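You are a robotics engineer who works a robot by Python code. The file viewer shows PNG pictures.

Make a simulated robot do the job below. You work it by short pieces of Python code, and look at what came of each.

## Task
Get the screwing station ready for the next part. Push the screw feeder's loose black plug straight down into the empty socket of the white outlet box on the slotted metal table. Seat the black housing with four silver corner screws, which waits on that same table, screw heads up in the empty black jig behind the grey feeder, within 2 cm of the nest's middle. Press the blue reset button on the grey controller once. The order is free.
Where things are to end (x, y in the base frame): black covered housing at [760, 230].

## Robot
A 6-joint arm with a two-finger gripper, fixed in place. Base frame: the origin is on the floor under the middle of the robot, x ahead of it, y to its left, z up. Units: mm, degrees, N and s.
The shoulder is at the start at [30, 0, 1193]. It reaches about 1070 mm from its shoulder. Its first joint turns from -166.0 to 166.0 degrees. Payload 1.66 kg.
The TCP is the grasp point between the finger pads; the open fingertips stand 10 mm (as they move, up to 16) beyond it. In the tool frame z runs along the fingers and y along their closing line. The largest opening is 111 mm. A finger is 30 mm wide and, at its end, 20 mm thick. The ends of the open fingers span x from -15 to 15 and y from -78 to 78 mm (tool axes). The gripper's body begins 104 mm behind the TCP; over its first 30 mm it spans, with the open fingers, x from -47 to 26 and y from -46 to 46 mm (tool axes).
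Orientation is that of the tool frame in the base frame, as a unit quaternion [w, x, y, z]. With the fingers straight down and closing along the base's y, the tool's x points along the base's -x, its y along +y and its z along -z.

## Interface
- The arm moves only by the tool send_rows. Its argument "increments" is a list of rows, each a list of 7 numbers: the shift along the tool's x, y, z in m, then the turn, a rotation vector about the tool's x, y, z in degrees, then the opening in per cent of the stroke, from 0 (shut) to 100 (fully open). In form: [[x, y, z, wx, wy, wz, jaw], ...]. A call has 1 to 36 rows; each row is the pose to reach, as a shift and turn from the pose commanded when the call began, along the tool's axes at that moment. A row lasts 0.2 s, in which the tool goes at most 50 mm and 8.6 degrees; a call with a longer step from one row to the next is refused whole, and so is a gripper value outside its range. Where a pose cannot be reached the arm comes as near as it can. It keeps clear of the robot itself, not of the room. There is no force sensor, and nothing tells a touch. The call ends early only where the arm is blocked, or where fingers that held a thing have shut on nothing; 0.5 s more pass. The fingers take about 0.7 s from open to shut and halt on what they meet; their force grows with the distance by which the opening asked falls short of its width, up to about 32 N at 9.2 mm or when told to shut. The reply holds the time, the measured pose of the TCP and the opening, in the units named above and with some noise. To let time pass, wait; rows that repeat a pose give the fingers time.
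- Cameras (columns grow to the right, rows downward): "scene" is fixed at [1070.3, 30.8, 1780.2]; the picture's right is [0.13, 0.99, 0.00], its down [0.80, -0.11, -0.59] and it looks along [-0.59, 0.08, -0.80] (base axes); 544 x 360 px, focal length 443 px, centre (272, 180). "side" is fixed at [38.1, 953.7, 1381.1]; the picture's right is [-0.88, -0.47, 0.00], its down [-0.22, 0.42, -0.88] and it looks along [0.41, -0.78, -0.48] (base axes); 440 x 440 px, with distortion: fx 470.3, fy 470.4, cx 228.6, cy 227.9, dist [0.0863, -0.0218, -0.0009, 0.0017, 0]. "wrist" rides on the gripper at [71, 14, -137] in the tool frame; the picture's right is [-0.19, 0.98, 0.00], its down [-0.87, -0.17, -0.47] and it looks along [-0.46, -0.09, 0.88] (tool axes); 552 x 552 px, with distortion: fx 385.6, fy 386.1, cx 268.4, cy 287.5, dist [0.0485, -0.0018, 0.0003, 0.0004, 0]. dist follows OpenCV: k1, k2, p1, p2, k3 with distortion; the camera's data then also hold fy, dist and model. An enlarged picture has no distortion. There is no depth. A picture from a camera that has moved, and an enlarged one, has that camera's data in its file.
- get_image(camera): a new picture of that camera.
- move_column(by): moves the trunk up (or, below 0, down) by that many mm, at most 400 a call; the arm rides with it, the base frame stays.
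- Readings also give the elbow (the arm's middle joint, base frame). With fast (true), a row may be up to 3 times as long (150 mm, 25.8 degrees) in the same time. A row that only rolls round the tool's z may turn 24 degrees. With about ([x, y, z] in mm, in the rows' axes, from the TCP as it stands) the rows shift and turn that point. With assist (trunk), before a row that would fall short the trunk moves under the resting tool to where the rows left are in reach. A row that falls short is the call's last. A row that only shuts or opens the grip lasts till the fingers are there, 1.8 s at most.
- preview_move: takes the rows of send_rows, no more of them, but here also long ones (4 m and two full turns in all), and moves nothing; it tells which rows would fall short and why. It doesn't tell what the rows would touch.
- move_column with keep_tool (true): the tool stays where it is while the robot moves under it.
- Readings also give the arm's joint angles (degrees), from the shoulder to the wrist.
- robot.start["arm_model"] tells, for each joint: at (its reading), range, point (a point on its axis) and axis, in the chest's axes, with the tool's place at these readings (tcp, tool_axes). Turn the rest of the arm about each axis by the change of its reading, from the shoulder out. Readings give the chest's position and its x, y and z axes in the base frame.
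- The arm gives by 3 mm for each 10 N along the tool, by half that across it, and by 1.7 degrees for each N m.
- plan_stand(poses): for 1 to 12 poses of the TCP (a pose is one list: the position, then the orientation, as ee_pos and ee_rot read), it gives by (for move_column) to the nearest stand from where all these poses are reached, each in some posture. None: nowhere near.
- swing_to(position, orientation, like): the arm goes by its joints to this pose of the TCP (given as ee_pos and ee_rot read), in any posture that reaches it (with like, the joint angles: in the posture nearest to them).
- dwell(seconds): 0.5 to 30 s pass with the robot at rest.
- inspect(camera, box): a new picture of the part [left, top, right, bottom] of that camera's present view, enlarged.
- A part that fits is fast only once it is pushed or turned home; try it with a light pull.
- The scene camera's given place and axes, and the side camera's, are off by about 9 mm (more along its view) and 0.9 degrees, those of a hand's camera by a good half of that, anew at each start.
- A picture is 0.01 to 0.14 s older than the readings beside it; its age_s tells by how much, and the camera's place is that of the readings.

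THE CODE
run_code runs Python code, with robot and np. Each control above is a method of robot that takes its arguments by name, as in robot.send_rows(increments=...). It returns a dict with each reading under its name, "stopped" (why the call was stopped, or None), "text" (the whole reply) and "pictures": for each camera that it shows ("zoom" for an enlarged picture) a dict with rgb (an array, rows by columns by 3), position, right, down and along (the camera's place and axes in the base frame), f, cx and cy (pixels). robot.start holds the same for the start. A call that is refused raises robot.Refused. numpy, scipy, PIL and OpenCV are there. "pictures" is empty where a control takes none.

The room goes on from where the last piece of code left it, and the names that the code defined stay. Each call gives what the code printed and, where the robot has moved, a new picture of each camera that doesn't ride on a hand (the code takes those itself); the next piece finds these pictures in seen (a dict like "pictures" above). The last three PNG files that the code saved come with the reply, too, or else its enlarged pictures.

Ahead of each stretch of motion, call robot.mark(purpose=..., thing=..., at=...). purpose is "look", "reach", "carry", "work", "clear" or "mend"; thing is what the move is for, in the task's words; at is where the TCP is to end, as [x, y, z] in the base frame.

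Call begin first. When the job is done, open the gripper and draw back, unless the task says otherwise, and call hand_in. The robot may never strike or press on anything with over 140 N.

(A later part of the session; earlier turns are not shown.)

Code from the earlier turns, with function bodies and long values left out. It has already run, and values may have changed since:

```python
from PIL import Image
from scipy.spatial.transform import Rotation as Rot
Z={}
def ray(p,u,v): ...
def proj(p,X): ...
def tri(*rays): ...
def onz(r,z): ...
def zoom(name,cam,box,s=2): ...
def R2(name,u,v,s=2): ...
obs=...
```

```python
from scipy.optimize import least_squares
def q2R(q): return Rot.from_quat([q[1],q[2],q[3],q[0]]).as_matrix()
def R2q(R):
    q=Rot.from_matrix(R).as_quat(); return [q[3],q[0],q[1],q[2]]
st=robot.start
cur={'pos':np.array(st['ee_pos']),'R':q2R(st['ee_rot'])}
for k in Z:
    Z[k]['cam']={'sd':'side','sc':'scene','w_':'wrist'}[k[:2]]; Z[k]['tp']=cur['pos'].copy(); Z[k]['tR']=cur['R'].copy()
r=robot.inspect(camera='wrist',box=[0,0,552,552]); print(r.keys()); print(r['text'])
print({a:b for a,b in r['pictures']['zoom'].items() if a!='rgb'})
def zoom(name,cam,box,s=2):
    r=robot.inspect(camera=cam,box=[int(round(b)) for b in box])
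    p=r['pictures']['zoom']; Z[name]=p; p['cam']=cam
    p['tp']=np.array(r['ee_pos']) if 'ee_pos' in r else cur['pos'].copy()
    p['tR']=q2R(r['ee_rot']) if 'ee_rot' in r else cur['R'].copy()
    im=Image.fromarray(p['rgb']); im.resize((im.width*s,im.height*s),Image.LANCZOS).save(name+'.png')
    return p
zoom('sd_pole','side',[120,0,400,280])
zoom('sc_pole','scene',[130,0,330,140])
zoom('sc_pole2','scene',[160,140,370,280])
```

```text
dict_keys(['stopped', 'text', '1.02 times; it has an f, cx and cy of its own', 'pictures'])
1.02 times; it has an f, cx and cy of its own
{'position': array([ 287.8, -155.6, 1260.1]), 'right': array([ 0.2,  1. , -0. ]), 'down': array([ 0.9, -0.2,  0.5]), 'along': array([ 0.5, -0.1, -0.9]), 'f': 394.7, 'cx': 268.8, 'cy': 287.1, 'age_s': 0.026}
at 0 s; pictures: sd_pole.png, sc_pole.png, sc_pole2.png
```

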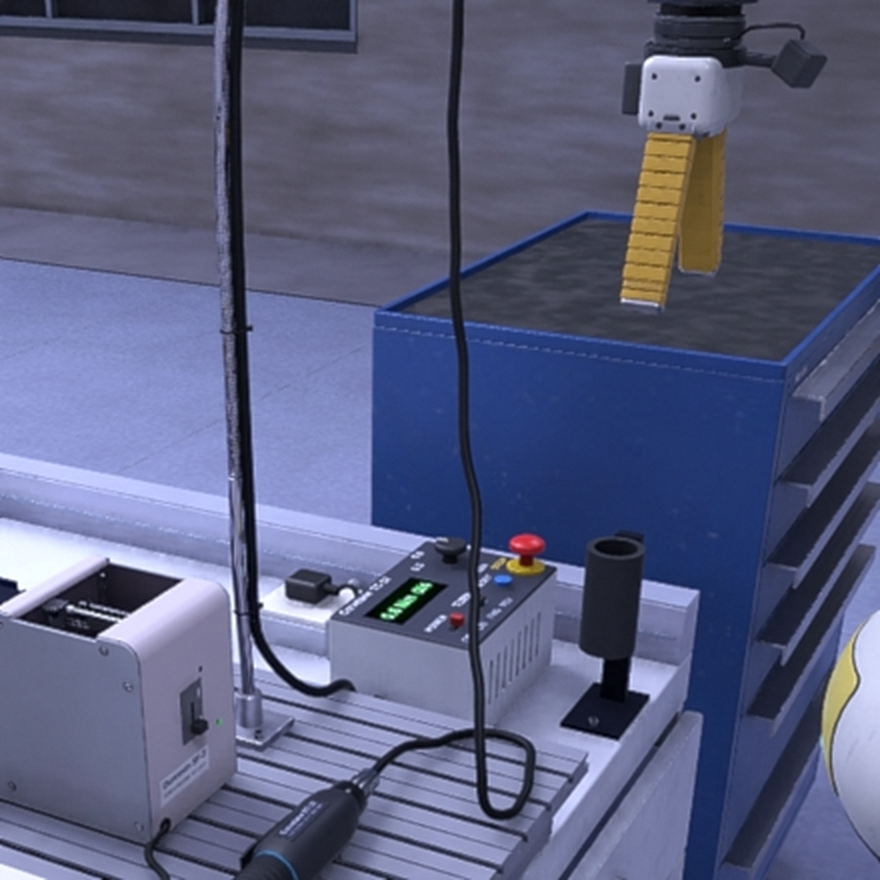

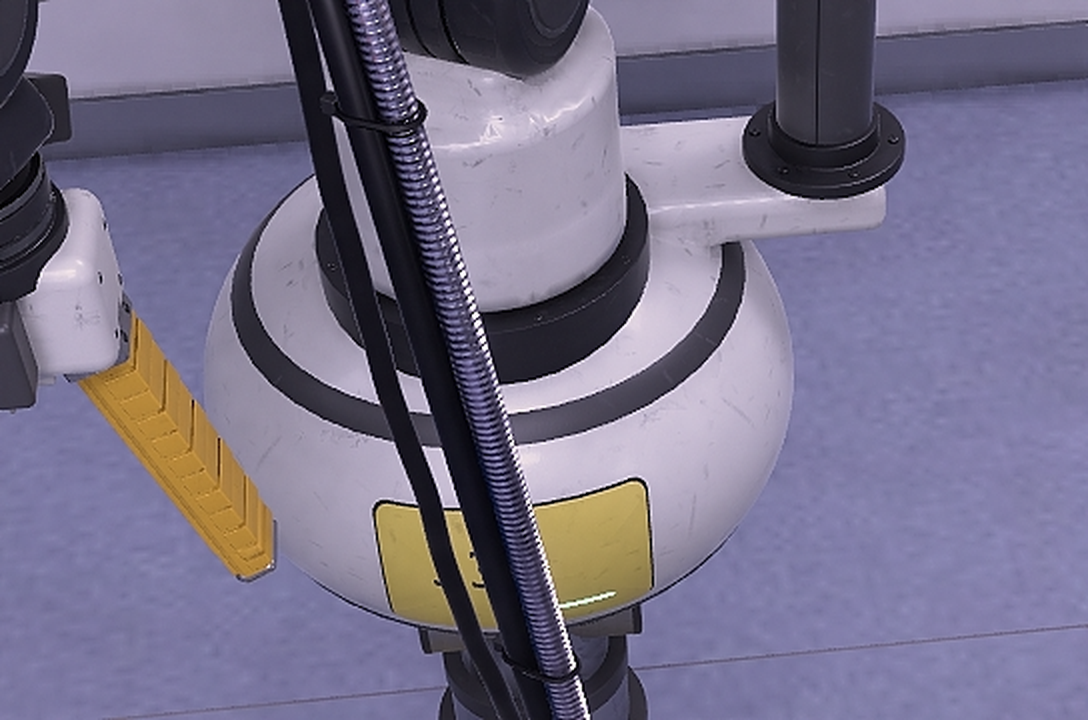

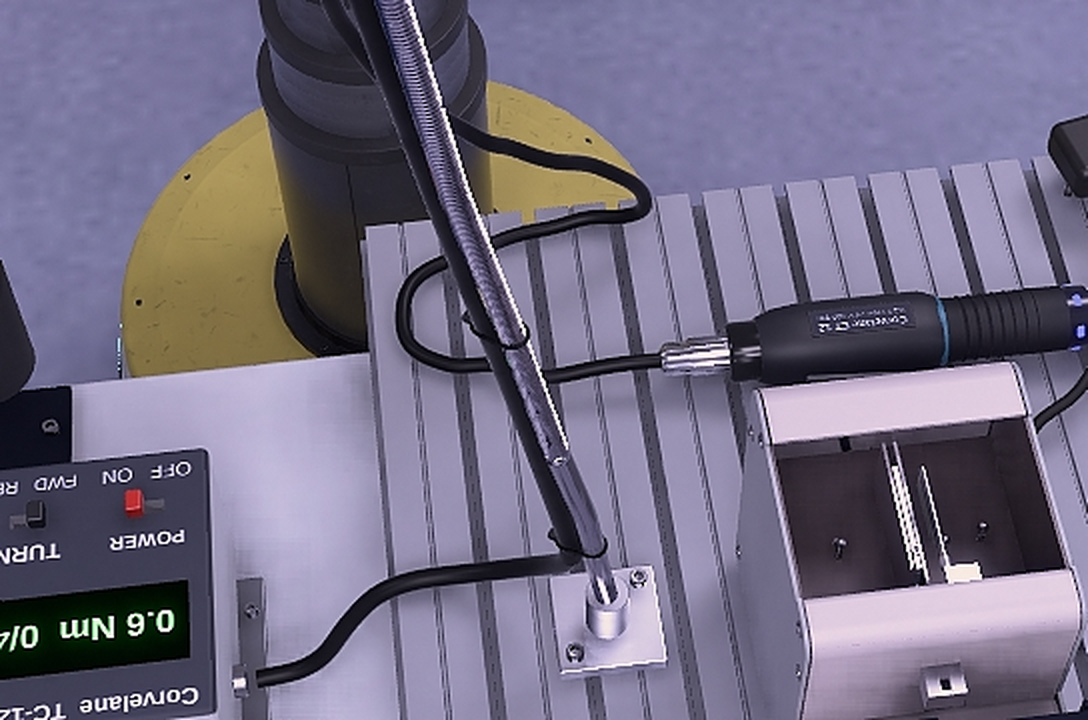

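```python
for k in ['scene','side','wrist']:
    p=dict(st['pictures'][k]); p['cam']=k; p['tp']=cur['pos'].copy(); p['tR']=cur['R'].copy(); Z['0'+k]=p
obs.update({
'tc':[('sd_c',672,722),('sc_pole2',365,228),('0wrist',1222*2/3,305*2/3)],
'ps':[('sd_pole',258,737),('sc_pole2',638,576),('0wrist',1531*2/3,825*2/3)],
'te1':[('sd_plug',645,572),('sc_plug',362,246)],
'te2':[('sd_plug',670,543),('sc_plug',332,251)],
'te3':[('sd_plug',775,405),('sc_plug',171,268)],
'te4':[('sd_plug',797,383),('sc_plug',139,270)],
})
# points with known tool coords: (pic,u,v,toolxyz,sigma)
toolobs=[('sd_f',290,700,[0,68,7],2.5),('sd_f',502,562,[0,-62,7],2.5),('sc_f',163,578,[-15,-67,5],2.5),('sc_f',915,510,[-15,67,5],2.5)]
levels=[['d1','d2','d3','d4'],['hh1','hh2','hh3','hh4','hh5'],['tc','te1','te2','te3','te4'],['o1','o2']]
CI={'scene':0,'side':1,'wrist':2}
cal=np.zeros((3,6))
def corr(p,c=None):
    c=cal if c is None else c
    d=c[CI[p['cam']]]
    M=np.array([p['right'],p['down'],p['along']]).T
    U,_,Vt=np.linalg.svd(M); M=U@Vt
    M2=M@Rot.from_rotvec(np.radians(d[3:])).as_matrix()
    q=dict(p); q['position']=p['position']+M@d[:3]; q['right'],q['down'],q['along']=M2.T
    return q
def RC(name,u,v,s=2,c=None): return ray(corr(Z[name],c),(u+.5)/s-.5,(v+.5)/s-.5)
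def PC(name,X,s=2): return (proj(corr(Z[name]),X)+.5)*s-.5
P={}
def BA(verbose=True):
    global cal
    def pts(c):
        out={};res=[]
        for k,o in obs.items():
            rs=[RC(*a,c=c) for a in o]
            X,_=tri(*rs)
            ws=[1/(0.15+np.linalg.norm(X-r[0])*(0.0009 if Z[a[0]]['cam']=='wrist' else 0.0003)) for r,a in zip(rs,o)]
            A=np.zeros((3,3));b=np.zeros(3)
            for (oo,d),w in zip(rs,ws):
                M=(np.eye(3)-np.outer(d,d))*w*w;A+=M;b+=M@oo
            X=np.linalg.solve(A,b)
            out[k]=X
            for (oo,d),w in zip(rs,ws): res+=list(np.cross(X-oo,d)*w)
        return out,res
    def f(x):
        c=x.reshape(3,6); out,res=pts(c)
        for n,u,v,t,sg in toolobs:
            X=Z[n]['tp']+Z[n]['tR']@np.array(t,float); o,d=RC(n,u,v,c=c); res+=list(np.cross(X-o,d)/sg)
        for L in levels:
            z=np.array([out[k][2] for k in L]); res+=list((z-z.mean())/0.5)
        res+=list(c[0]/[5,5,8,.55,.55,.55])+list(c[1]/[5,5,8,.55,.55,.55])+list(c[2]/[3,3,4,.33,.33,.33])
        return np.array(res)
    s=least_squares(f,cal.ravel(),loss='soft_l1',f_scale=2)
    cal=s.x.reshape(3,6); P.update(pts(cal)[0])
    with np.printoptions(precision=2):
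        print(cal, s.cost); print(np.sqrt(np.diag(np.linalg.inv(s.jac.T@s.jac))).reshape(3,6))
    if verbose:
        for k,o in obs.items():
            print(k,P[k],np.array([np.linalg.norm(np.cross(P[k]-RC(*a)[0],RC(*a)[1])) for a in o]))
BA()
def T(*a): 
    X,e=tri(*[RC(*x) for x in a]); return X,np.array(e)
print('pole',T(('sd_pole',247,700),('sc_pole2',605,600)),T(('sd_pole',240,608),('sc_pole2',588,545)),T(('sd_pole',228,330),('sc_pole',550,665)))
# hanging lead
scl=[('sc_pole',290,0),('sc_pole',325,150),('sc_pole',365,310),('sc_pole',420,470),('sc_pole',455,580),('sc_pole',505,715),('sc_pole2',455,128),('sc_pole2',640,190)]
sdl=[(458,0),(453,130),(455,280),(463,360),(465,440),(477,520),(476,650),(482,790),(500,815)]
sdd=np.concatenate([np.linspace(a,b,30) for a,b in zip(sdl[:-1],sdl[1:])])
for a in scl:
    b=min(sdd,key=lambda b:T(a,('sd_pole',*b))[1][0]); print(a,b,T(a,('sd_pole',*b)))
```

```text
[[-4.11 -2.69 12.47  0.05 -0.92 -0.11]
 [ 3.35  5.13 -1.59  0.02 -0.59  0.01]
 [ 1.91  4.73 -4.86  0.19 -0.42  0.48]] 37.27790699154267
[[3.46 3.72 5.31 0.21 0.17 0.18]
 [4.13 3.19 6.16 0.14 0.19 0.23]
 [2.46 2.81 2.15 0.28 0.27 0.23]]
btn [ 506.  -224.   824.8] [0.2 0.3 0.6]
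d1 [ 549.3 -200.7  819.9] [0.2 0.2 0.4]
d2 [ 549.3 -102.8  820. ] [0.4 0.3 0.6]
d3 [ 588.6 -102.9  819.8] [0.6 0.3 0.5]
d4 [ 588.8 -201.2  819.4] [0.2 0.1 0.1]
hs1 [461.2 562.4 876.4] [0. 0.]
hs2 [377.7 562.3 876.1] [0.  0.1]
hs3 [377.6 632.2 870.8] [0. 0.]
hs4 [461.2 632.1 871.2] [0.1 0.2]
hh1 [413.9 594.9 872.1] [0. 0.]
hh2 [448.2 620.1 872. ] [0.1 0.2]
hh3 [385.7 620.1 871.8] [0. 0.]
hh4 [383.7 579.  872. ] [0.1 0.1]
hh5 [448.  579.  872.2] [0.  0.1]
o1 [602.5 388.4 829.1] [0.1 0.1]
o2 [602.5 407.3 828.9] [0.1 0.2]
jdot [782.4 198.5 933.4] [0.3 0.2]
calb [695.4 358.9 811.2] [0.1 0.1]
tc [341.8 -10.5 796.2] [1.3 1.7 2.8]
ps [569.8 105.5 808.3] [1.1 1.  1.8]
te1 [341.7 351.6 796.5] [0.  0.1]
te2 [341.6 344.1 796.4] [0.3 0.5]
te3 [341.9 306.3 796.5] [0.2 0.2]
te4 [341.3 299.1 796.1] [0.  0.1]
pole (array([589.2,  87.6, 826.8]), array([1.1, 1.1])) (array([598.4,  78.8, 899.9]), array([0.5, 0.5])) (array([ 552. ,   53.2, 1154.1]), array([66.6, 66.6]))
('sc_pole', 290, 0) [458.   0.] (array([ 450.4,  -25. , 1357.2]), array([46.4, 46.4]))
('sc_pole', 325, 150) [458.   0.] (array([ 462. ,  -26.2, 1338.4]), array([25.5, 25.5]))
('sc_pole', 365, 310) [458.   0.] (array([ 477.5,  -27.2, 1318.9]), array([2., 2.]))
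('sc_pole', 420, 470) [453.9 107.6] (array([ 475.9,  -19.5, 1253.1]), array([0.3, 0.3]))
('sc_pole', 455, 580) [453.9 197.2] (array([ 471.6,  -14.3, 1196.8]), array([0.4, 0.4]))
('sc_pole', 505, 715) [459.7 326.9] (array([ 460.1,   -4.7, 1111.7]), array([0.1, 0.1]))
('sc_pole2', 455, 128) [476.8 542.4] (array([421.3,  41.4, 973.3]), array([0.3, 0.3]))
('sc_pole2', 640, 190) [481.2 770.7] (array([372.4, 133. , 846.5]), array([0.3, 0.3]))
at 0 s; pictures: none, as the robot has not moved
```

```python
print('tube',T(('sd_c',742,207),('0wrist',727*2/3,622*2/3),('0scene',444*2/3,568*2/3)))
print('estop',T(('sd_c',518,192),('sc_c',172,148),('w_c',173,558)))
print('turn',T(('sd_c',402,333),('sc_c',554,155),('w_c',649,470)))
print('knob',T(('sd_c',326,196),('sc_c',230,392),('w_c',339,808)))
print('pole',T(('sd_pole',228,330),('sc_pole2',505,335)))
for a in [('sc_pole',370,0),('sc_pole',440,240),('sc_pole',500,460),('sc_pole',555,665)]:
    sdd=np.linspace((222,0),(228,330),100)
    b=min(sdd,key=lambda b:T(a,('sd_pole',*b))[1][0]); print(a,b,T(a,('sd_pole',*b)))
zoom('sd_lead','side',[140,235,250,345])
zoom('sc_lead','scene',[325,155,430,225])
```

```text
tube (array([ 394.8, -205.7,  884.6]), array([1.6, 2.1, 2.2]))
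estop (array([ 501.8, -269.6,  845.3]), array([1.5, 1. , 1.7]))
turn (array([ 507.2, -172.6,  827.6]), array([1.5, 0.6, 1.2]))
knob (array([ 571.9, -252.2,  837.5]), array([0.7, 0.5, 0.8]))
pole (array([ 619.5,   48.1, 1102.7]), array([0.4, 0.4]))
('sc_pole', 370, 0) [222.   0.] (array([ 571.4,   22.3, 1387.4]), array([84.6, 84.6]))
('sc_pole', 440, 240) [222.   0.] (array([ 585.1,   23.9, 1359.8]), array([55.5, 55.5]))
('sc_pole', 500, 460) [222.   0.] (array([ 605.5,   22.8, 1336.1]), array([27.4, 27.4]))
('sc_pole', 555, 665) [222.   0.] (array([ 630.4,   20.1, 1316.7]), array([0.4, 0.4]))
at 0 s; pictures: sd_lead.png, sc_lead.png
```

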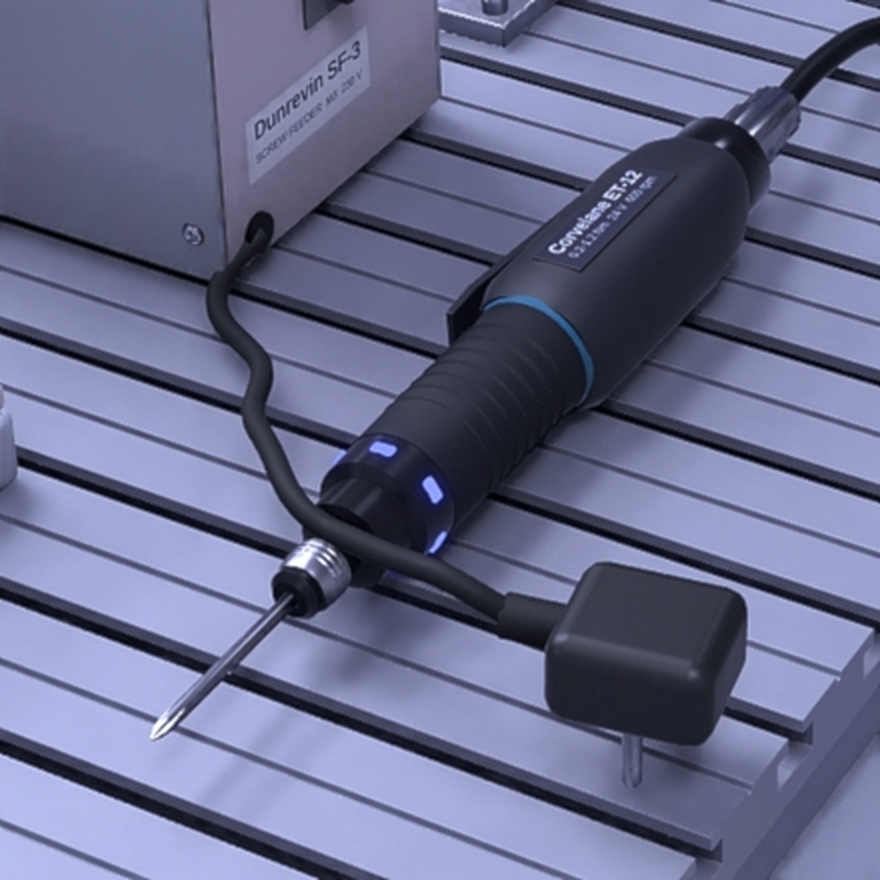

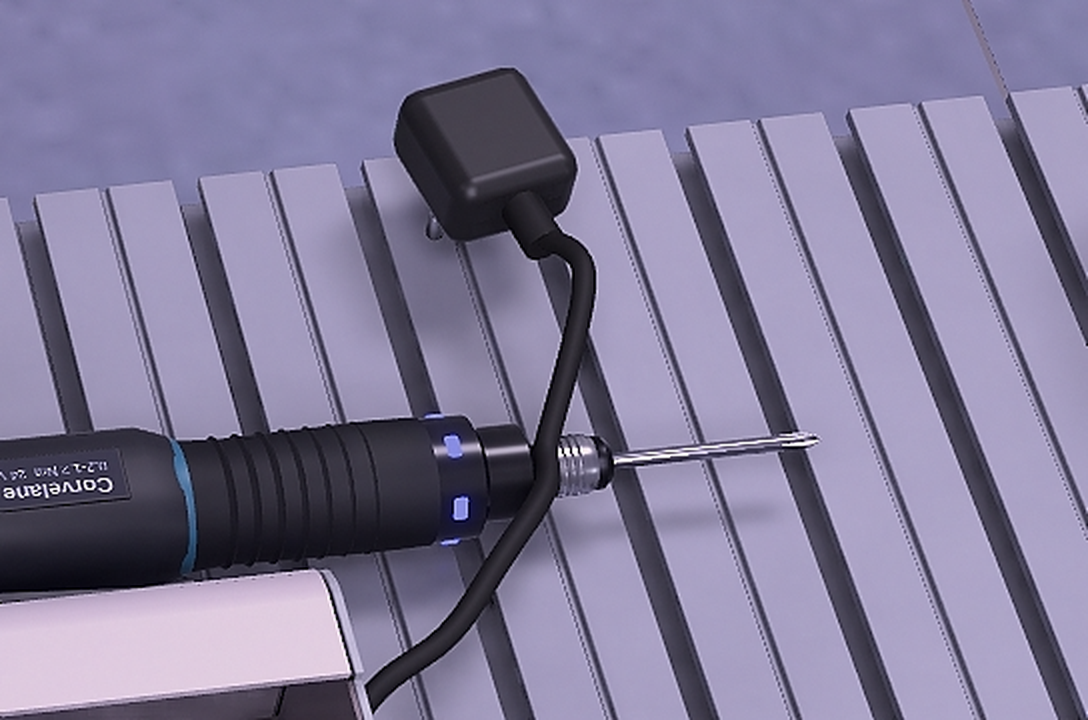

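```python
print('feeder corner',onz(RC('sd_lead',225,283),796.3),'gland',onz(RC('sd_lead',260,228),808))
print('relief',T(('sd_lead',505,615),('sc_lead',545,245)))
pl=[]
sdl=[(505,612),(430,570),(340,535),(300,505),(252,415),(262,365),(218,310),(222,280),(258,240)]
sdd=np.concatenate([np.linspace(a,b,30) for a,b in zip(sdl[:-1],sdl[1:])])
for a in [(583,275),(572,350),(548,440),(540,500),(480,590),(440,642),(380,690)]:
    b=min(sdd,key=lambda b:T(('sc_lead',*a),('sd_lead',*b))[1][0]); print(a,b,T(('sc_lead',*a),('sd_lead',*b)))
R0=np.diag([-1.,1,-1])
def Rz(a): return Rot.from_euler('z',a,degrees=True).as_matrix()
cmd={'pos':np.array([359.3,-170.2,1122.2]),'R':R0.copy(),'jaw':100.}
def upd(r):
    cur['pos']=np.array(r['ee_pos']); cur['R']=q2R(r['ee_rot']); cur['r']=r
    with np.printoptions(precision=2):
        print('t',r['time_s'],'pos',cur['pos'],'cmd',cmd['pos'],'rot err',np.degrees(Rot.from_matrix(cur['R']@cmd['R'].T).as_rotvec()),'w',r['gripper_width'],'stop',r['stopped'],'J',r['joint angles'],'elbow',r['elbow'],'chest',r['chest position'])
def rows_of(poses):
    return [list(map(float,list(cmd['R'].T@(p-cmd['pos'])/1000)+list(np.degrees(Rot.from_matrix(cmd['R'].T@R).as_rotvec()))+[j])) for p,R,j in poses]
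def send(poses):
    r=robot.send_rows(increments=rows_of(poses))
    cmd['pos'],cmd['R'],cmd['jaw']=np.array(poses[-1][0],float),poses[-1][1].copy(),poses[-1][2]
    upd(r)
    if r['stopped']: print(r['text'])
    return r
from scipy.interpolate import PchipInterpolator
from scipy.ndimage import gaussian_filter1d
def path(wps,R=None,jaw=None,vmax=40,acc=14,blend=25,jspan=(0,.7),rspan=(0,.85),rmax=8):
    """rounded polyline through wps, trapezoid speed; mm per row"""
    W=np.array([cmd['pos']]+[np.array(w,float) for w in wps])
    s=np.r_[0,np.cumsum(np.linalg.norm(np.diff(W,axis=0),axis=1))]
    n=max(int(s[-1]),8); ss=np.linspace(0,s[-1],n+1)
    D=np.array([np.interp(ss,s,W[:,i]) for i in range(3)]).T
    if len(wps)>1 and blend>0:
        E=np.concatenate([2*D[0]-D[:0:-1],D,2*D[-1]-D[-2::-1]])
        D=gaussian_filter1d(E,blend,axis=0,truncate=2.5)[n:2*n+1]; D[-1]=W[-1]
    s=np.r_[0,np.cumsum(np.linalg.norm(np.diff(D,axis=0),axis=1))]; L=s[-1]
    R=cmd['R'] if R is None else R; jaw=cmd['jaw'] if jaw is None else jaw
    rv=Rot.from_matrix(cmd['R'].T@R).as_rotvec()
    N=1
    while True:
        k=np.arange(N); v=np.minimum(vmax,acc*np.minimum(k+1,N-k-0.4))
        if v.sum()>=L:
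            u=np.cumsum(v)/v.sum()
            ur=np.clip((u-rspan[0])/(rspan[1]-rspan[0]),0,1)
            if np.max(np.diff(np.r_[0,ur]))*np.degrees(np.linalg.norm(rv))<=rmax: break
        N+=1
    out=[]
    for a,b in zip(u,ur):
        p=np.array([np.interp(a*L,s,D[:,i]) for i in range(3)])
        uj=np.clip((a-jspan[0])/(jspan[1]-jspan[0]),0,1)
        out.append((p,cmd['R']@Rot.from_rotvec(rv*b).as_matrix(),float(cmd['jaw']+(jaw-cmd['jaw'])*uj)))
    return out
tg=[506,-216,868]
ps=path([[506,-216,930],tg],jaw=0)
print(len(ps)); print(robot.preview_move(increments=rows_of(ps))['text'])
robot.mark(purpose='reach',thing='blue reset button',at=tg)
r=send(ps)
print(r['pictures'].keys())
zoom('sd_b1','side',[236,135,310,209])
zoom('w_b1','wrist',[0,0,552,552])
zoom('sc_b1','scene',[100,200,205,270])
```

```text
feeder corner [566.1 255.8 796.3] gland [562.5 242.7 808. ]
relief (array([400.1, 379.7, 830.8]), array([0.1, 0.1]))
(583, 275) [430. 570.] (array([417.2, 383.4, 840. ]), array([0.1, 0.1]))
(572, 350) [380.3 550.7] (array([435.5, 376.6, 834.2]), array([0., 0.]))
(548, 440) [331.7 528.8] (array([456.2, 366.3, 826.1]), array([0., 0.]))
(540, 500) [221.  287.2] (array([499.7, 344.7, 868.5]), array([0., 0.]))
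(480, 590) [253.  409.8] (array([498.3, 337.5, 828.2]), array([0., 0.]))
(440, 642) [219.  302.8] (array([519.9, 319.6, 842.6]), array([0., 0.]))
(380, 690) [252.9 353.6] (array([518.6, 308.8, 820.8]), array([0., 0.]))
10
every row is in reach
t 2.5 pos [ 507.4 -216.7  868.2] cmd [ 506. -216.  868.] rot err [-0.11  0.34  0.  ] w 0.0 stop None J [24.3, 49.7, 0.0, 156.5, -0.1, 90.1, -24.3] elbow [288.1, -117.7, 1436.4] chest [-0.8, 0.6, 1193.7]
dict_keys([])
at 2 s; pictures: scene, side, sd_b1.png, w_b1.png, sc_b1.png
```

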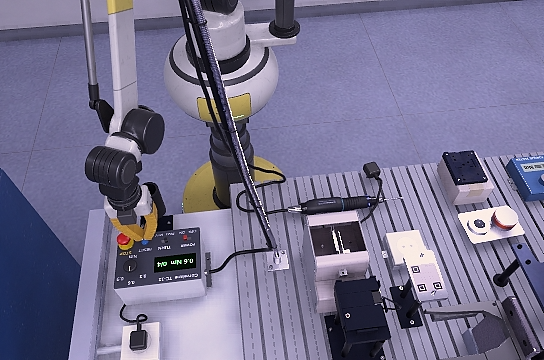

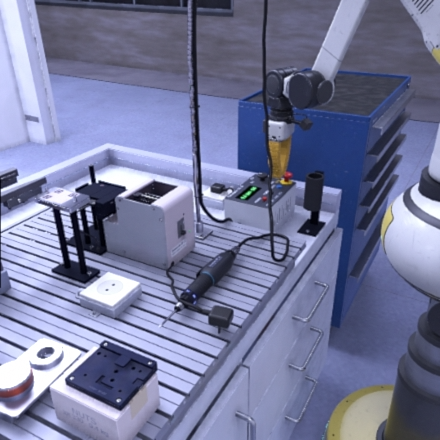

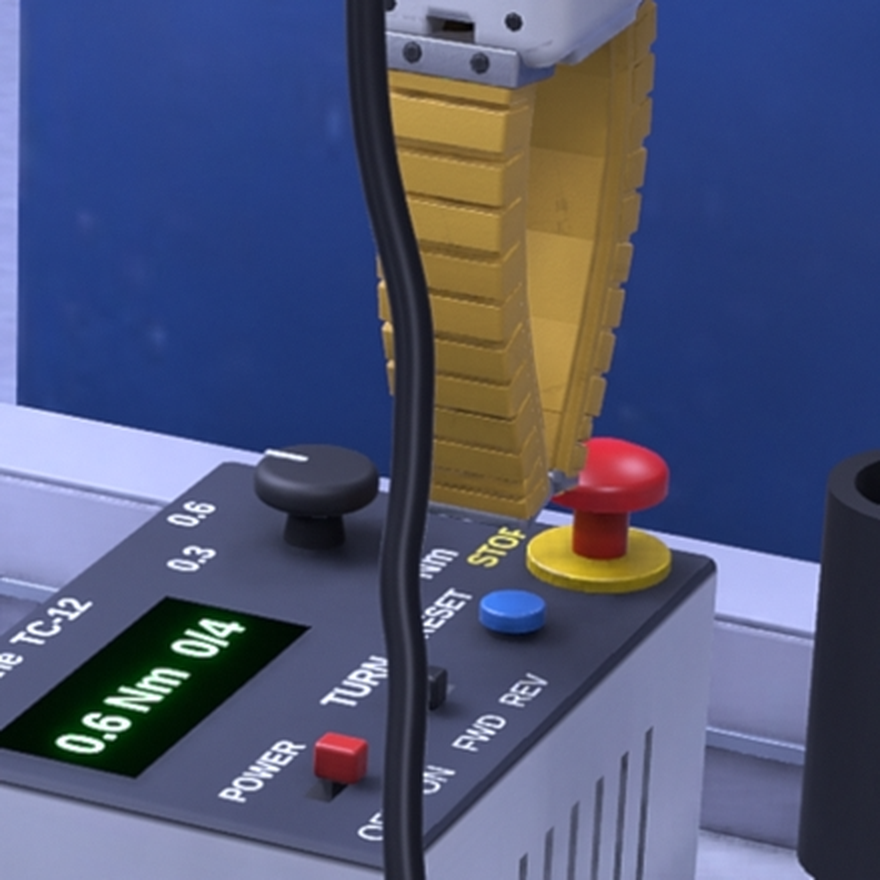

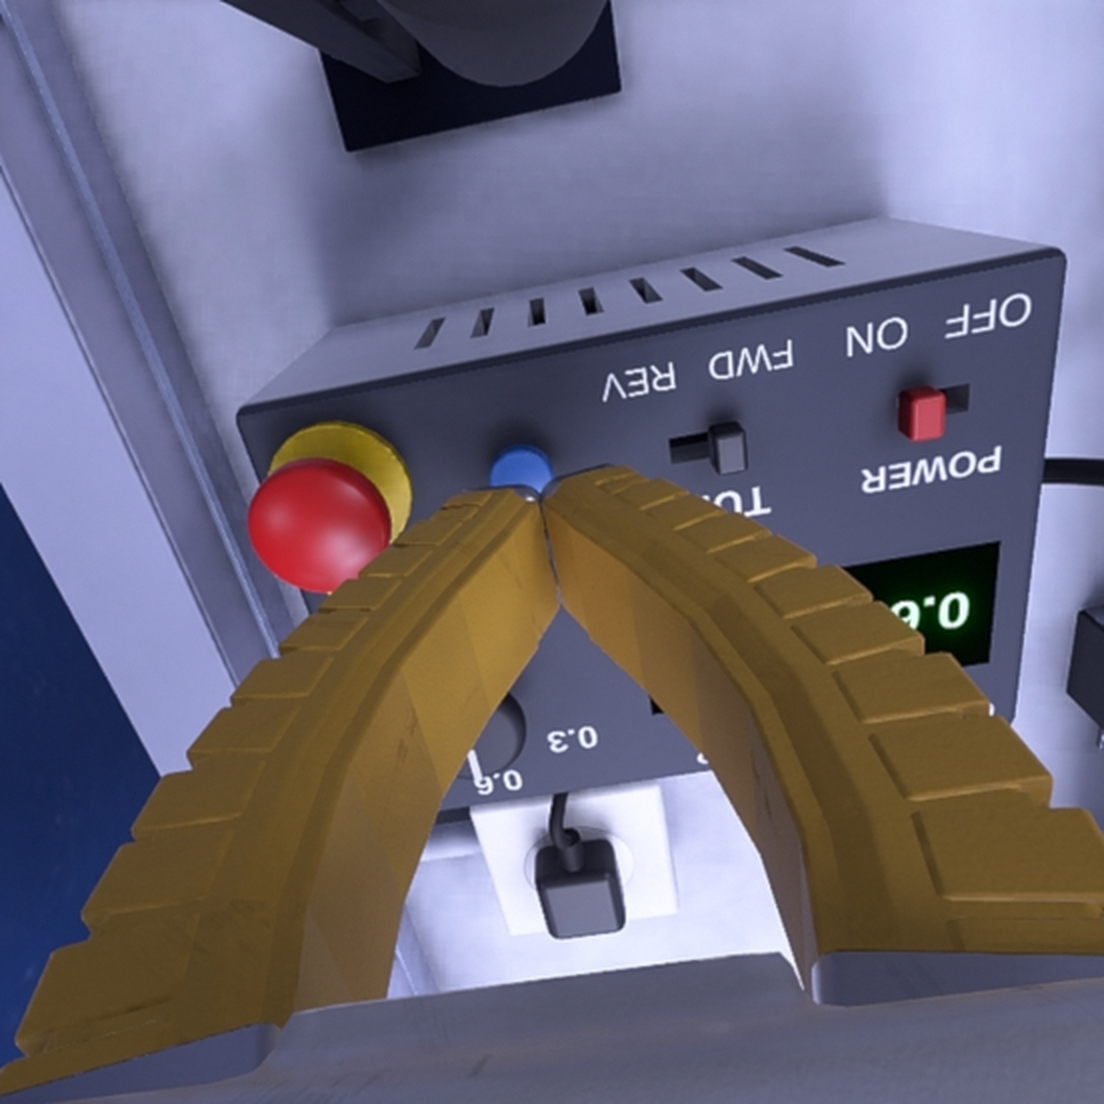

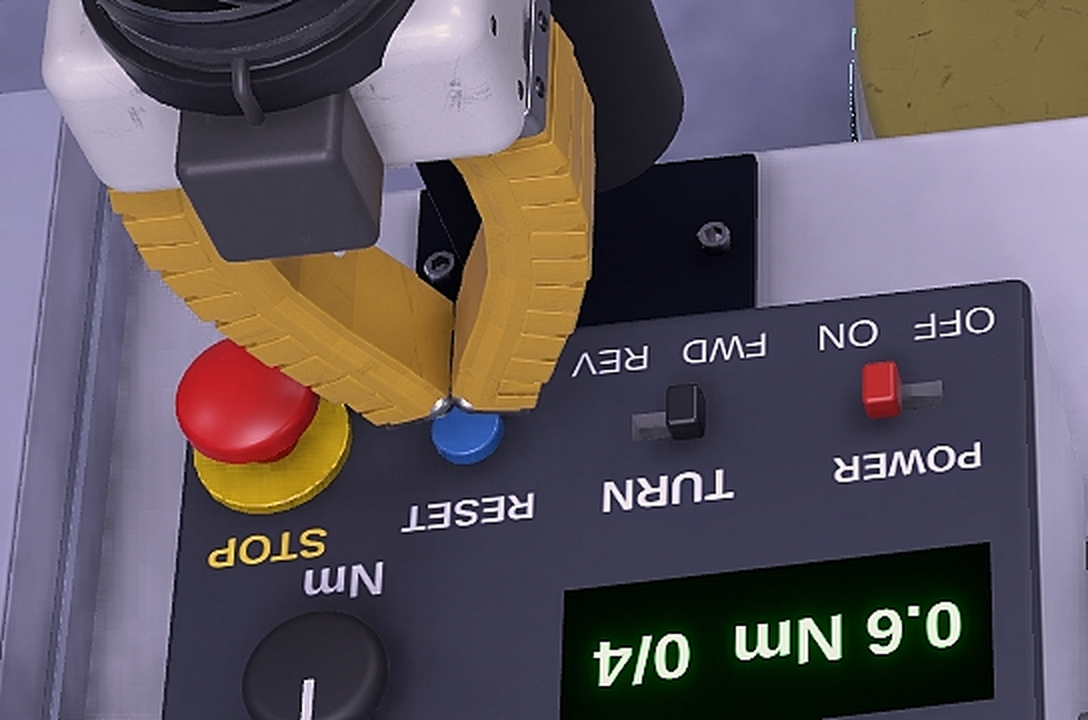

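```python
obs['d2'].append(('w_b1',1000,541)); obs['d3'].append(('w_b1',989,662))
obs['O1']=[('w_b1',1015,310),('w_c',969,309),('sc_c',811,82)]
obs['O2']=[('w_b1',892,333),('w_c',831,333),('sc_c',709,93)]
obs['z03']=[('w_b1',588,737),('w_c',498,821),('sc_c',364,486)]
levels[0]+=['O1','O2','z03']
BA()
def tool(X,n=None): 
    return cur['R'].T@(X-cur['pos']) if n is None else Z[n]['tR'].T@(X-Z[n]['tp'])
def onplane(r,p0,nrm):
    o,d=r; return o+d*((p0-o)@nrm)/(d@nrm)
def ontool(n,u,v,ax,val):
    p=Z[n]; return tool(onplane(RC(n,u,v),p['tp']+p['tR'][:,ax]*val,p['tR'][:,ax]),n)
for a in [(452,403),(432,418),(385,426),(530,411),(475,413)]: print('sc',a,ontool('sc_b1',*a,0,-15))
for a in [(552,480),(527,525),(578,485),(560,492),(545,505)]: print('sd',a,ontool('sd_b1',*a,0,15))
for a in [(541,497),(470,490),(610,464)]: print('w',a,ontool('w_b1',*a,0,15))
print(tool(Z['w_b1']['position']), tool(Z['w_c']['position'],'w_c'))
print(PC('w_b1',P['btn']))
```

```text
[[-3.3  -3.51 15.13  0.04 -0.92 -0.05]
 [ 2.77  6.07  0.5   0.11 -0.58  0.02]
 [-1.93  4.94 -2.28  0.13  0.14  0.29]] 45.63994949034356
[[3.2  3.65 3.73 0.21 0.16 0.17]
 [3.88 2.9  4.43 0.13 0.18 0.23]
 [1.91 2.09 1.53 0.06 0.09 0.21]]
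btn [ 505.9 -222.4  826.8] [0.1 0.1 0.1]
d1 [ 548.9 -199.2  821.8] [0.1 0.1 0.2]
d2 [ 549.  -101.8  821.6] [0.4 0.1 0.2 0.1]
d3 [ 588.2 -101.9  821.5] [0.7 0.4 0.2 0.2]
d4 [ 588.3 -199.6  821.3] [0.3 0.1 0.2]
hs1 [461.3 561.8 876.9] [0. 0.]
hs2 [378.  561.8 876.6] [0.  0.1]
hs3 [377.9 631.4 871.3] [0. 0.]
hs4 [461.3 631.2 871.7] [0.1 0.2]
hh1 [414.1 594.3 872.6] [0. 0.]
hh2 [448.3 619.3 872.4] [0.1 0.2]
hh3 [386.  619.3 872.3] [0. 0.]
hh4 [384.  578.4 872.5] [0.1 0.1]
hh5 [448.1 578.3 872.7] [0.  0.1]
o1 [602.1 388.2 830.1] [0.1 0.1]
o2 [602.2 407.  829.8] [0.2 0.2]
jdot [781.5 198.7 934.5] [0.2 0.2]
calb [694.8 358.6 812.3] [0.2 0.2]
tc [342.2 -10.3 797.2] [1.5 2.7 3.9]
ps [569.3 106.1 809.6] [1.  1.  1.4]
te1 [342.1 351.6 797.5] [0.  0.1]
te2 [342.  344.1 797.5] [0.3 0.5]
te3 [342.2 306.4 797.6] [0.2 0.2]
te4 [341.7 299.2 797.2] [0.  0.1]
O1 [ 489.3 -102.8  821.5] [0.  0.7 0.5]
O2 [ 489.1 -130.6  821.5] [0.1 0.5 0.5]
z03 [ 593.4 -219.6  820.8] [0.2 0.2 0.2]
sc (452, 403) [-15.    1.4   1.7]
sc (432, 418) [-15.   -4.5   7.4]
sc (385, 426) [-15.  -15.3   8.6]
sc (530, 411) [-15.   17.1   9.2]
sc (475, 413) [-15.    5.2   7.3]
sd (552, 480) [15.   6.7  1.6]
sd (527, 525) [15.  21.3  7.7]
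sd (578, 485) [ 15.  -10.3   9.1]
sd (560, 492) [15.   1.2  6.7]
sd (545, 505) [15.  10.4  6.6]
w (541, 497) [15.   2.1 -5.2]
w (470, 490) [ 15.  -12.2   5.1]
w (610, 464) [15.  15.9  5. ]
[  73.5   14.1 -136.7] [  71.3   14.6 -138.2]
[519.1 480.6]
at 2 s; pictures: none, as the robot has not moved
```

```python
tg=[505.5,-215,831]
robot.mark(purpose='work',thing='blue reset button',at=tg)
ps=[(np.array([505.5,-215,z]),R0,0) for z in [858,848,841,837,834,831]]
r=send(ps)
zoom('sd_b2','side',[236,150,310,224])
zoom('w_b2','wrist',[170,170,370,370])
zoom('sc_b2','scene',[105,210,195,270])
```

```text
t 4.0 pos [ 505.8 -215.5  835.1] cmd [ 505.5 -215.   831. ] rot err [-0.11  0.23  0.11] w 0.0 stop None J [24.3, 54.7, 0.0, 160.2, -0.2, 90.1, -24.2] elbow [310.1, -126.2, 1412.3] chest [-1.2, 0.8, 1193.8]
at 4 s; pictures: scene, side, sd_b2.png, w_b2.png, sc_b2.png
```

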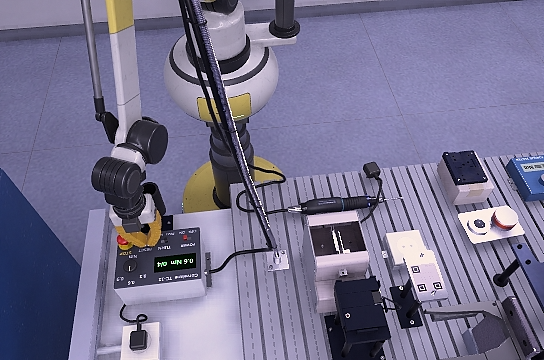

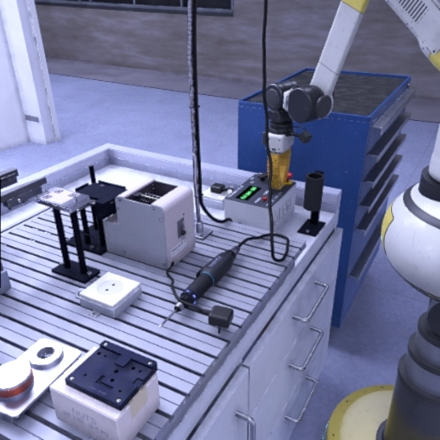

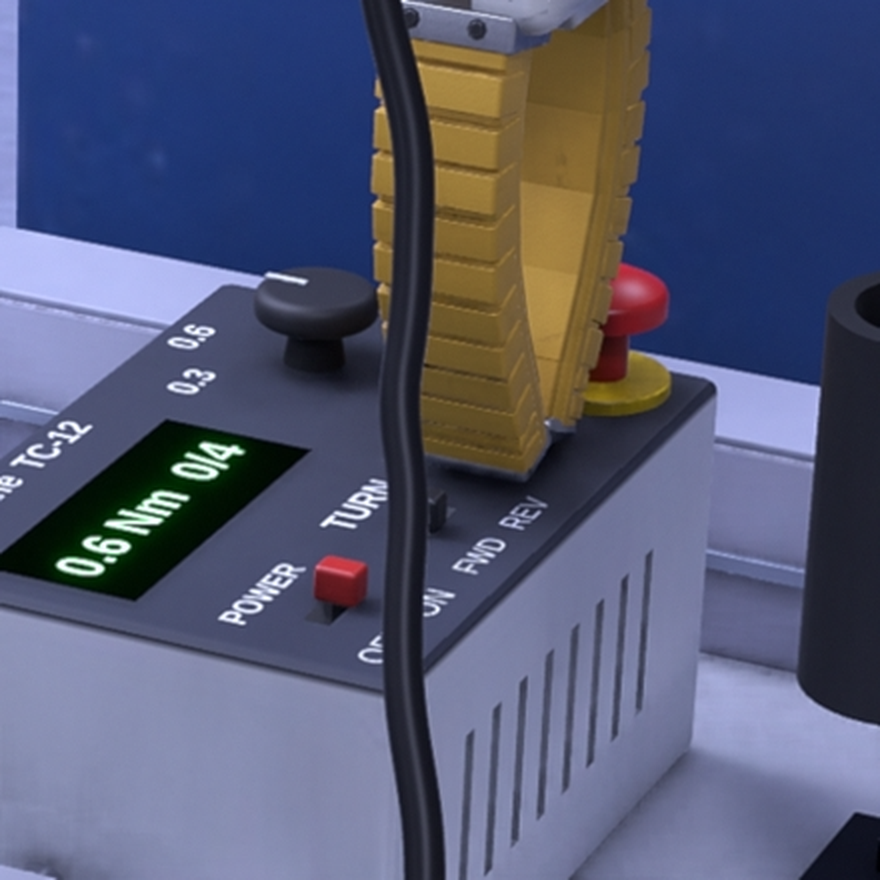

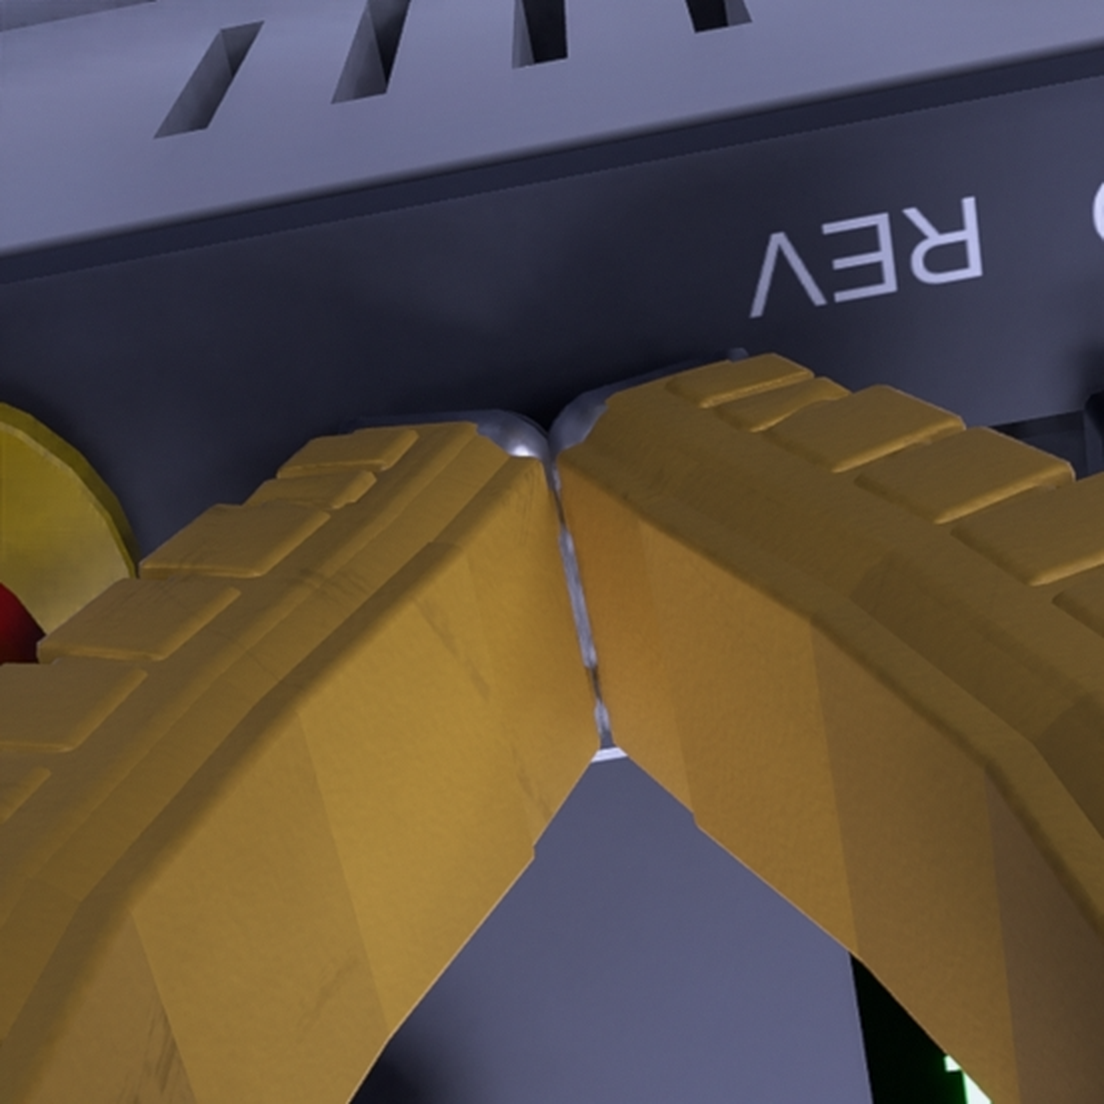

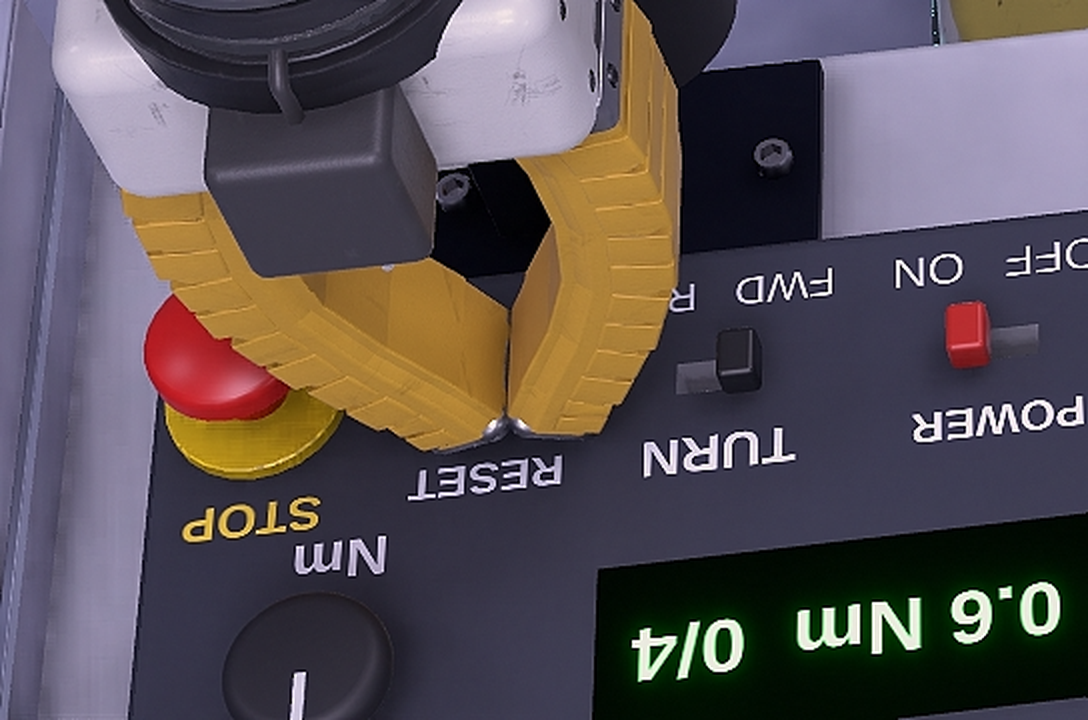

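```python
w0=Z['0wrist']
M0=np.array([w0['right'],w0['down'],w0['along']]).T
Mt=w0['tR'].T@M0; ct=w0['tR'].T@(w0['position']-w0['tp'])
def tool_from_w(p):
    M=np.array([p['right'],p['down'],p['along']]).T
    R=M@np.linalg.inv(Mt); U,_,Vt=np.linalg.svd(R); R=U@Vt
    return p['position']-R@ct,R
with np.printoptions(precision=2):
  for n in ['w_b1','w_b2']:
    p,R=tool_from_w(Z[n]); print(n,p,np.degrees(Rot.from_matrix(R@R0.T).as_rotvec()))
  for i in range(4):
    rr=robot.get_image(camera='wrist'); p,R=tool_from_w(rr['pictures']['wrist']); print(p,np.degrees(Rot.from_matrix(R@R0.T).as_rotvec()),rr['text'])
# plug
print('pin+',onz(RC('sd_plug',410,642),798.5),'pin-',onz(RC('sc_plug',447,336),798.5))
print('top',T(('sd_plug',432,385),('sc_plug',510,207)))
for a in [(355,308),(575,350),(515,480),(293,425)]: print(onz(RC('sd_plug',*a),842))
for a in [(412,178),(535,143),(607,250),(485,287)]: print(onz(RC('sc_plug',*a),842))
```

```text
w_b1 [ 505.64 -217.04  866.9 ] [-0.05  0.15  0.  ]
w_b2 [ 504.85 -215.29  834.8 ] [-0.2   0.18 -0.06]
[ 504.85 -215.29  834.8 ] [-0.2   0.18 -0.06] taken
[ 504.85 -215.29  834.8 ] [-0.2   0.18 -0.06] taken
[ 504.85 -215.29  834.8 ] [-0.2   0.18 -0.06] taken
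[ 504.85 -215.29  834.8 ] [-0.2   0.18 -0.06] taken
pin+ [365.6 383.3 798.5] pin- [370.6 364.1 798.5]
top (array([366.8, 372.8, 839.5]), array([0.2, 0.2]))
[384.6 365.2 842. ]
[350.6 358.5 842. ]
[344.2 389.  842. ]
[378.9 393.3 842. ]
[357.6 352.4 842. ]
[351.5 381.9 842. ]
[383.  389.7 842. ]
[389.4 360.6 842. ]
at 4 s; pictures: none, as the robot has not moved
```

```python
def zoom(name,cam,box,s=2):
    r=robot.inspect(camera=cam,box=[int(round(b)) for b in box])
    p=r['pictures']['zoom']; Z[name]=p; p['cam']=cam
    w=p if cam=='wrist' else robot.get_image(camera='wrist')['pictures']['wrist']
    p['tp'],p['tR']=tool_from_w(w)
    im=Image.fromarray(p['rgb']); im.resize((im.width*s,im.height*s),Image.LANCZOS).save(name+'.png')
    return p
tg=[367,373,965]
ps=path([[505,-215,940],[335,-150,1060],[310,0,1070],[310,170,1060],[367,373,1010],tg],R=Rz(12)@R0,jaw=60,vmax=45,jspan=(.2,.8),rspan=(.2,.9))
print(len(ps)); print(np.array([p[0] for p in ps]))
pv=robot.preview_move(increments=rows_of(ps))['text']; print(pv)
if 'every row' in pv:
    robot.mark(purpose='reach',thing="screw feeder's black plug",at=tg)
    r=send(ps)
    zoom('sc_c2','scene',[105,222,225,302])
    zoom('sd_p1','side',[130,130,330,330])
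    zoom('w_p1','wrist',[0,0,552,552])
```

```text
23
[[ 505.4 -215.   844.5]
 [ 505.3 -215.   871.6]
 [ 503.9 -214.5  912.1]
 [ 486.7 -208.   950.3]
 [ 454.  -195.5  976. ]
 [ 420.1 -182.5  999.9]
 [ 386.2 -169.6 1023.9]
 [ 352.9 -154.5 1047.2]
 [ 331.2 -121.2 1061.2]
 [ 323.1  -78.6 1064.8]
 [ 316.1  -35.8 1067.5]
 [ 311.1    7.3 1068.8]
 [ 310.    50.7 1067. ]
 [ 310.    94.1 1064.5]
 [ 310.2  137.5 1061.7]
 [ 314.3  180.4 1056.5]
 [ 324.5  221.6 1047.3]
 [ 335.9  262.3 1037.3]
 [ 347.4  303.  1027.2]
 [ 358.7  343.5 1016.1]
 [ 365.7  368.5  994.2]
 [ 366.8  372.5  973.1]
 [ 367.   373.   965. ]]
every row is in reach
t 9.0 pos [367.7 372.8 966.1] cmd [367. 373. 965.] rot err [ 0.15 -0.33 -0.29] w 67.9 stop None J [-47.9, 34.3, 0.0, 146.4, -0.1, 89.7, 36.1] elbow [169.1, 153.5, 1502.1] chest [-0.8, 0.6, 1193.7]
at 9 s; pictures: scene, side, sc_c2.png, sd_p1.png, w_p1.png
```

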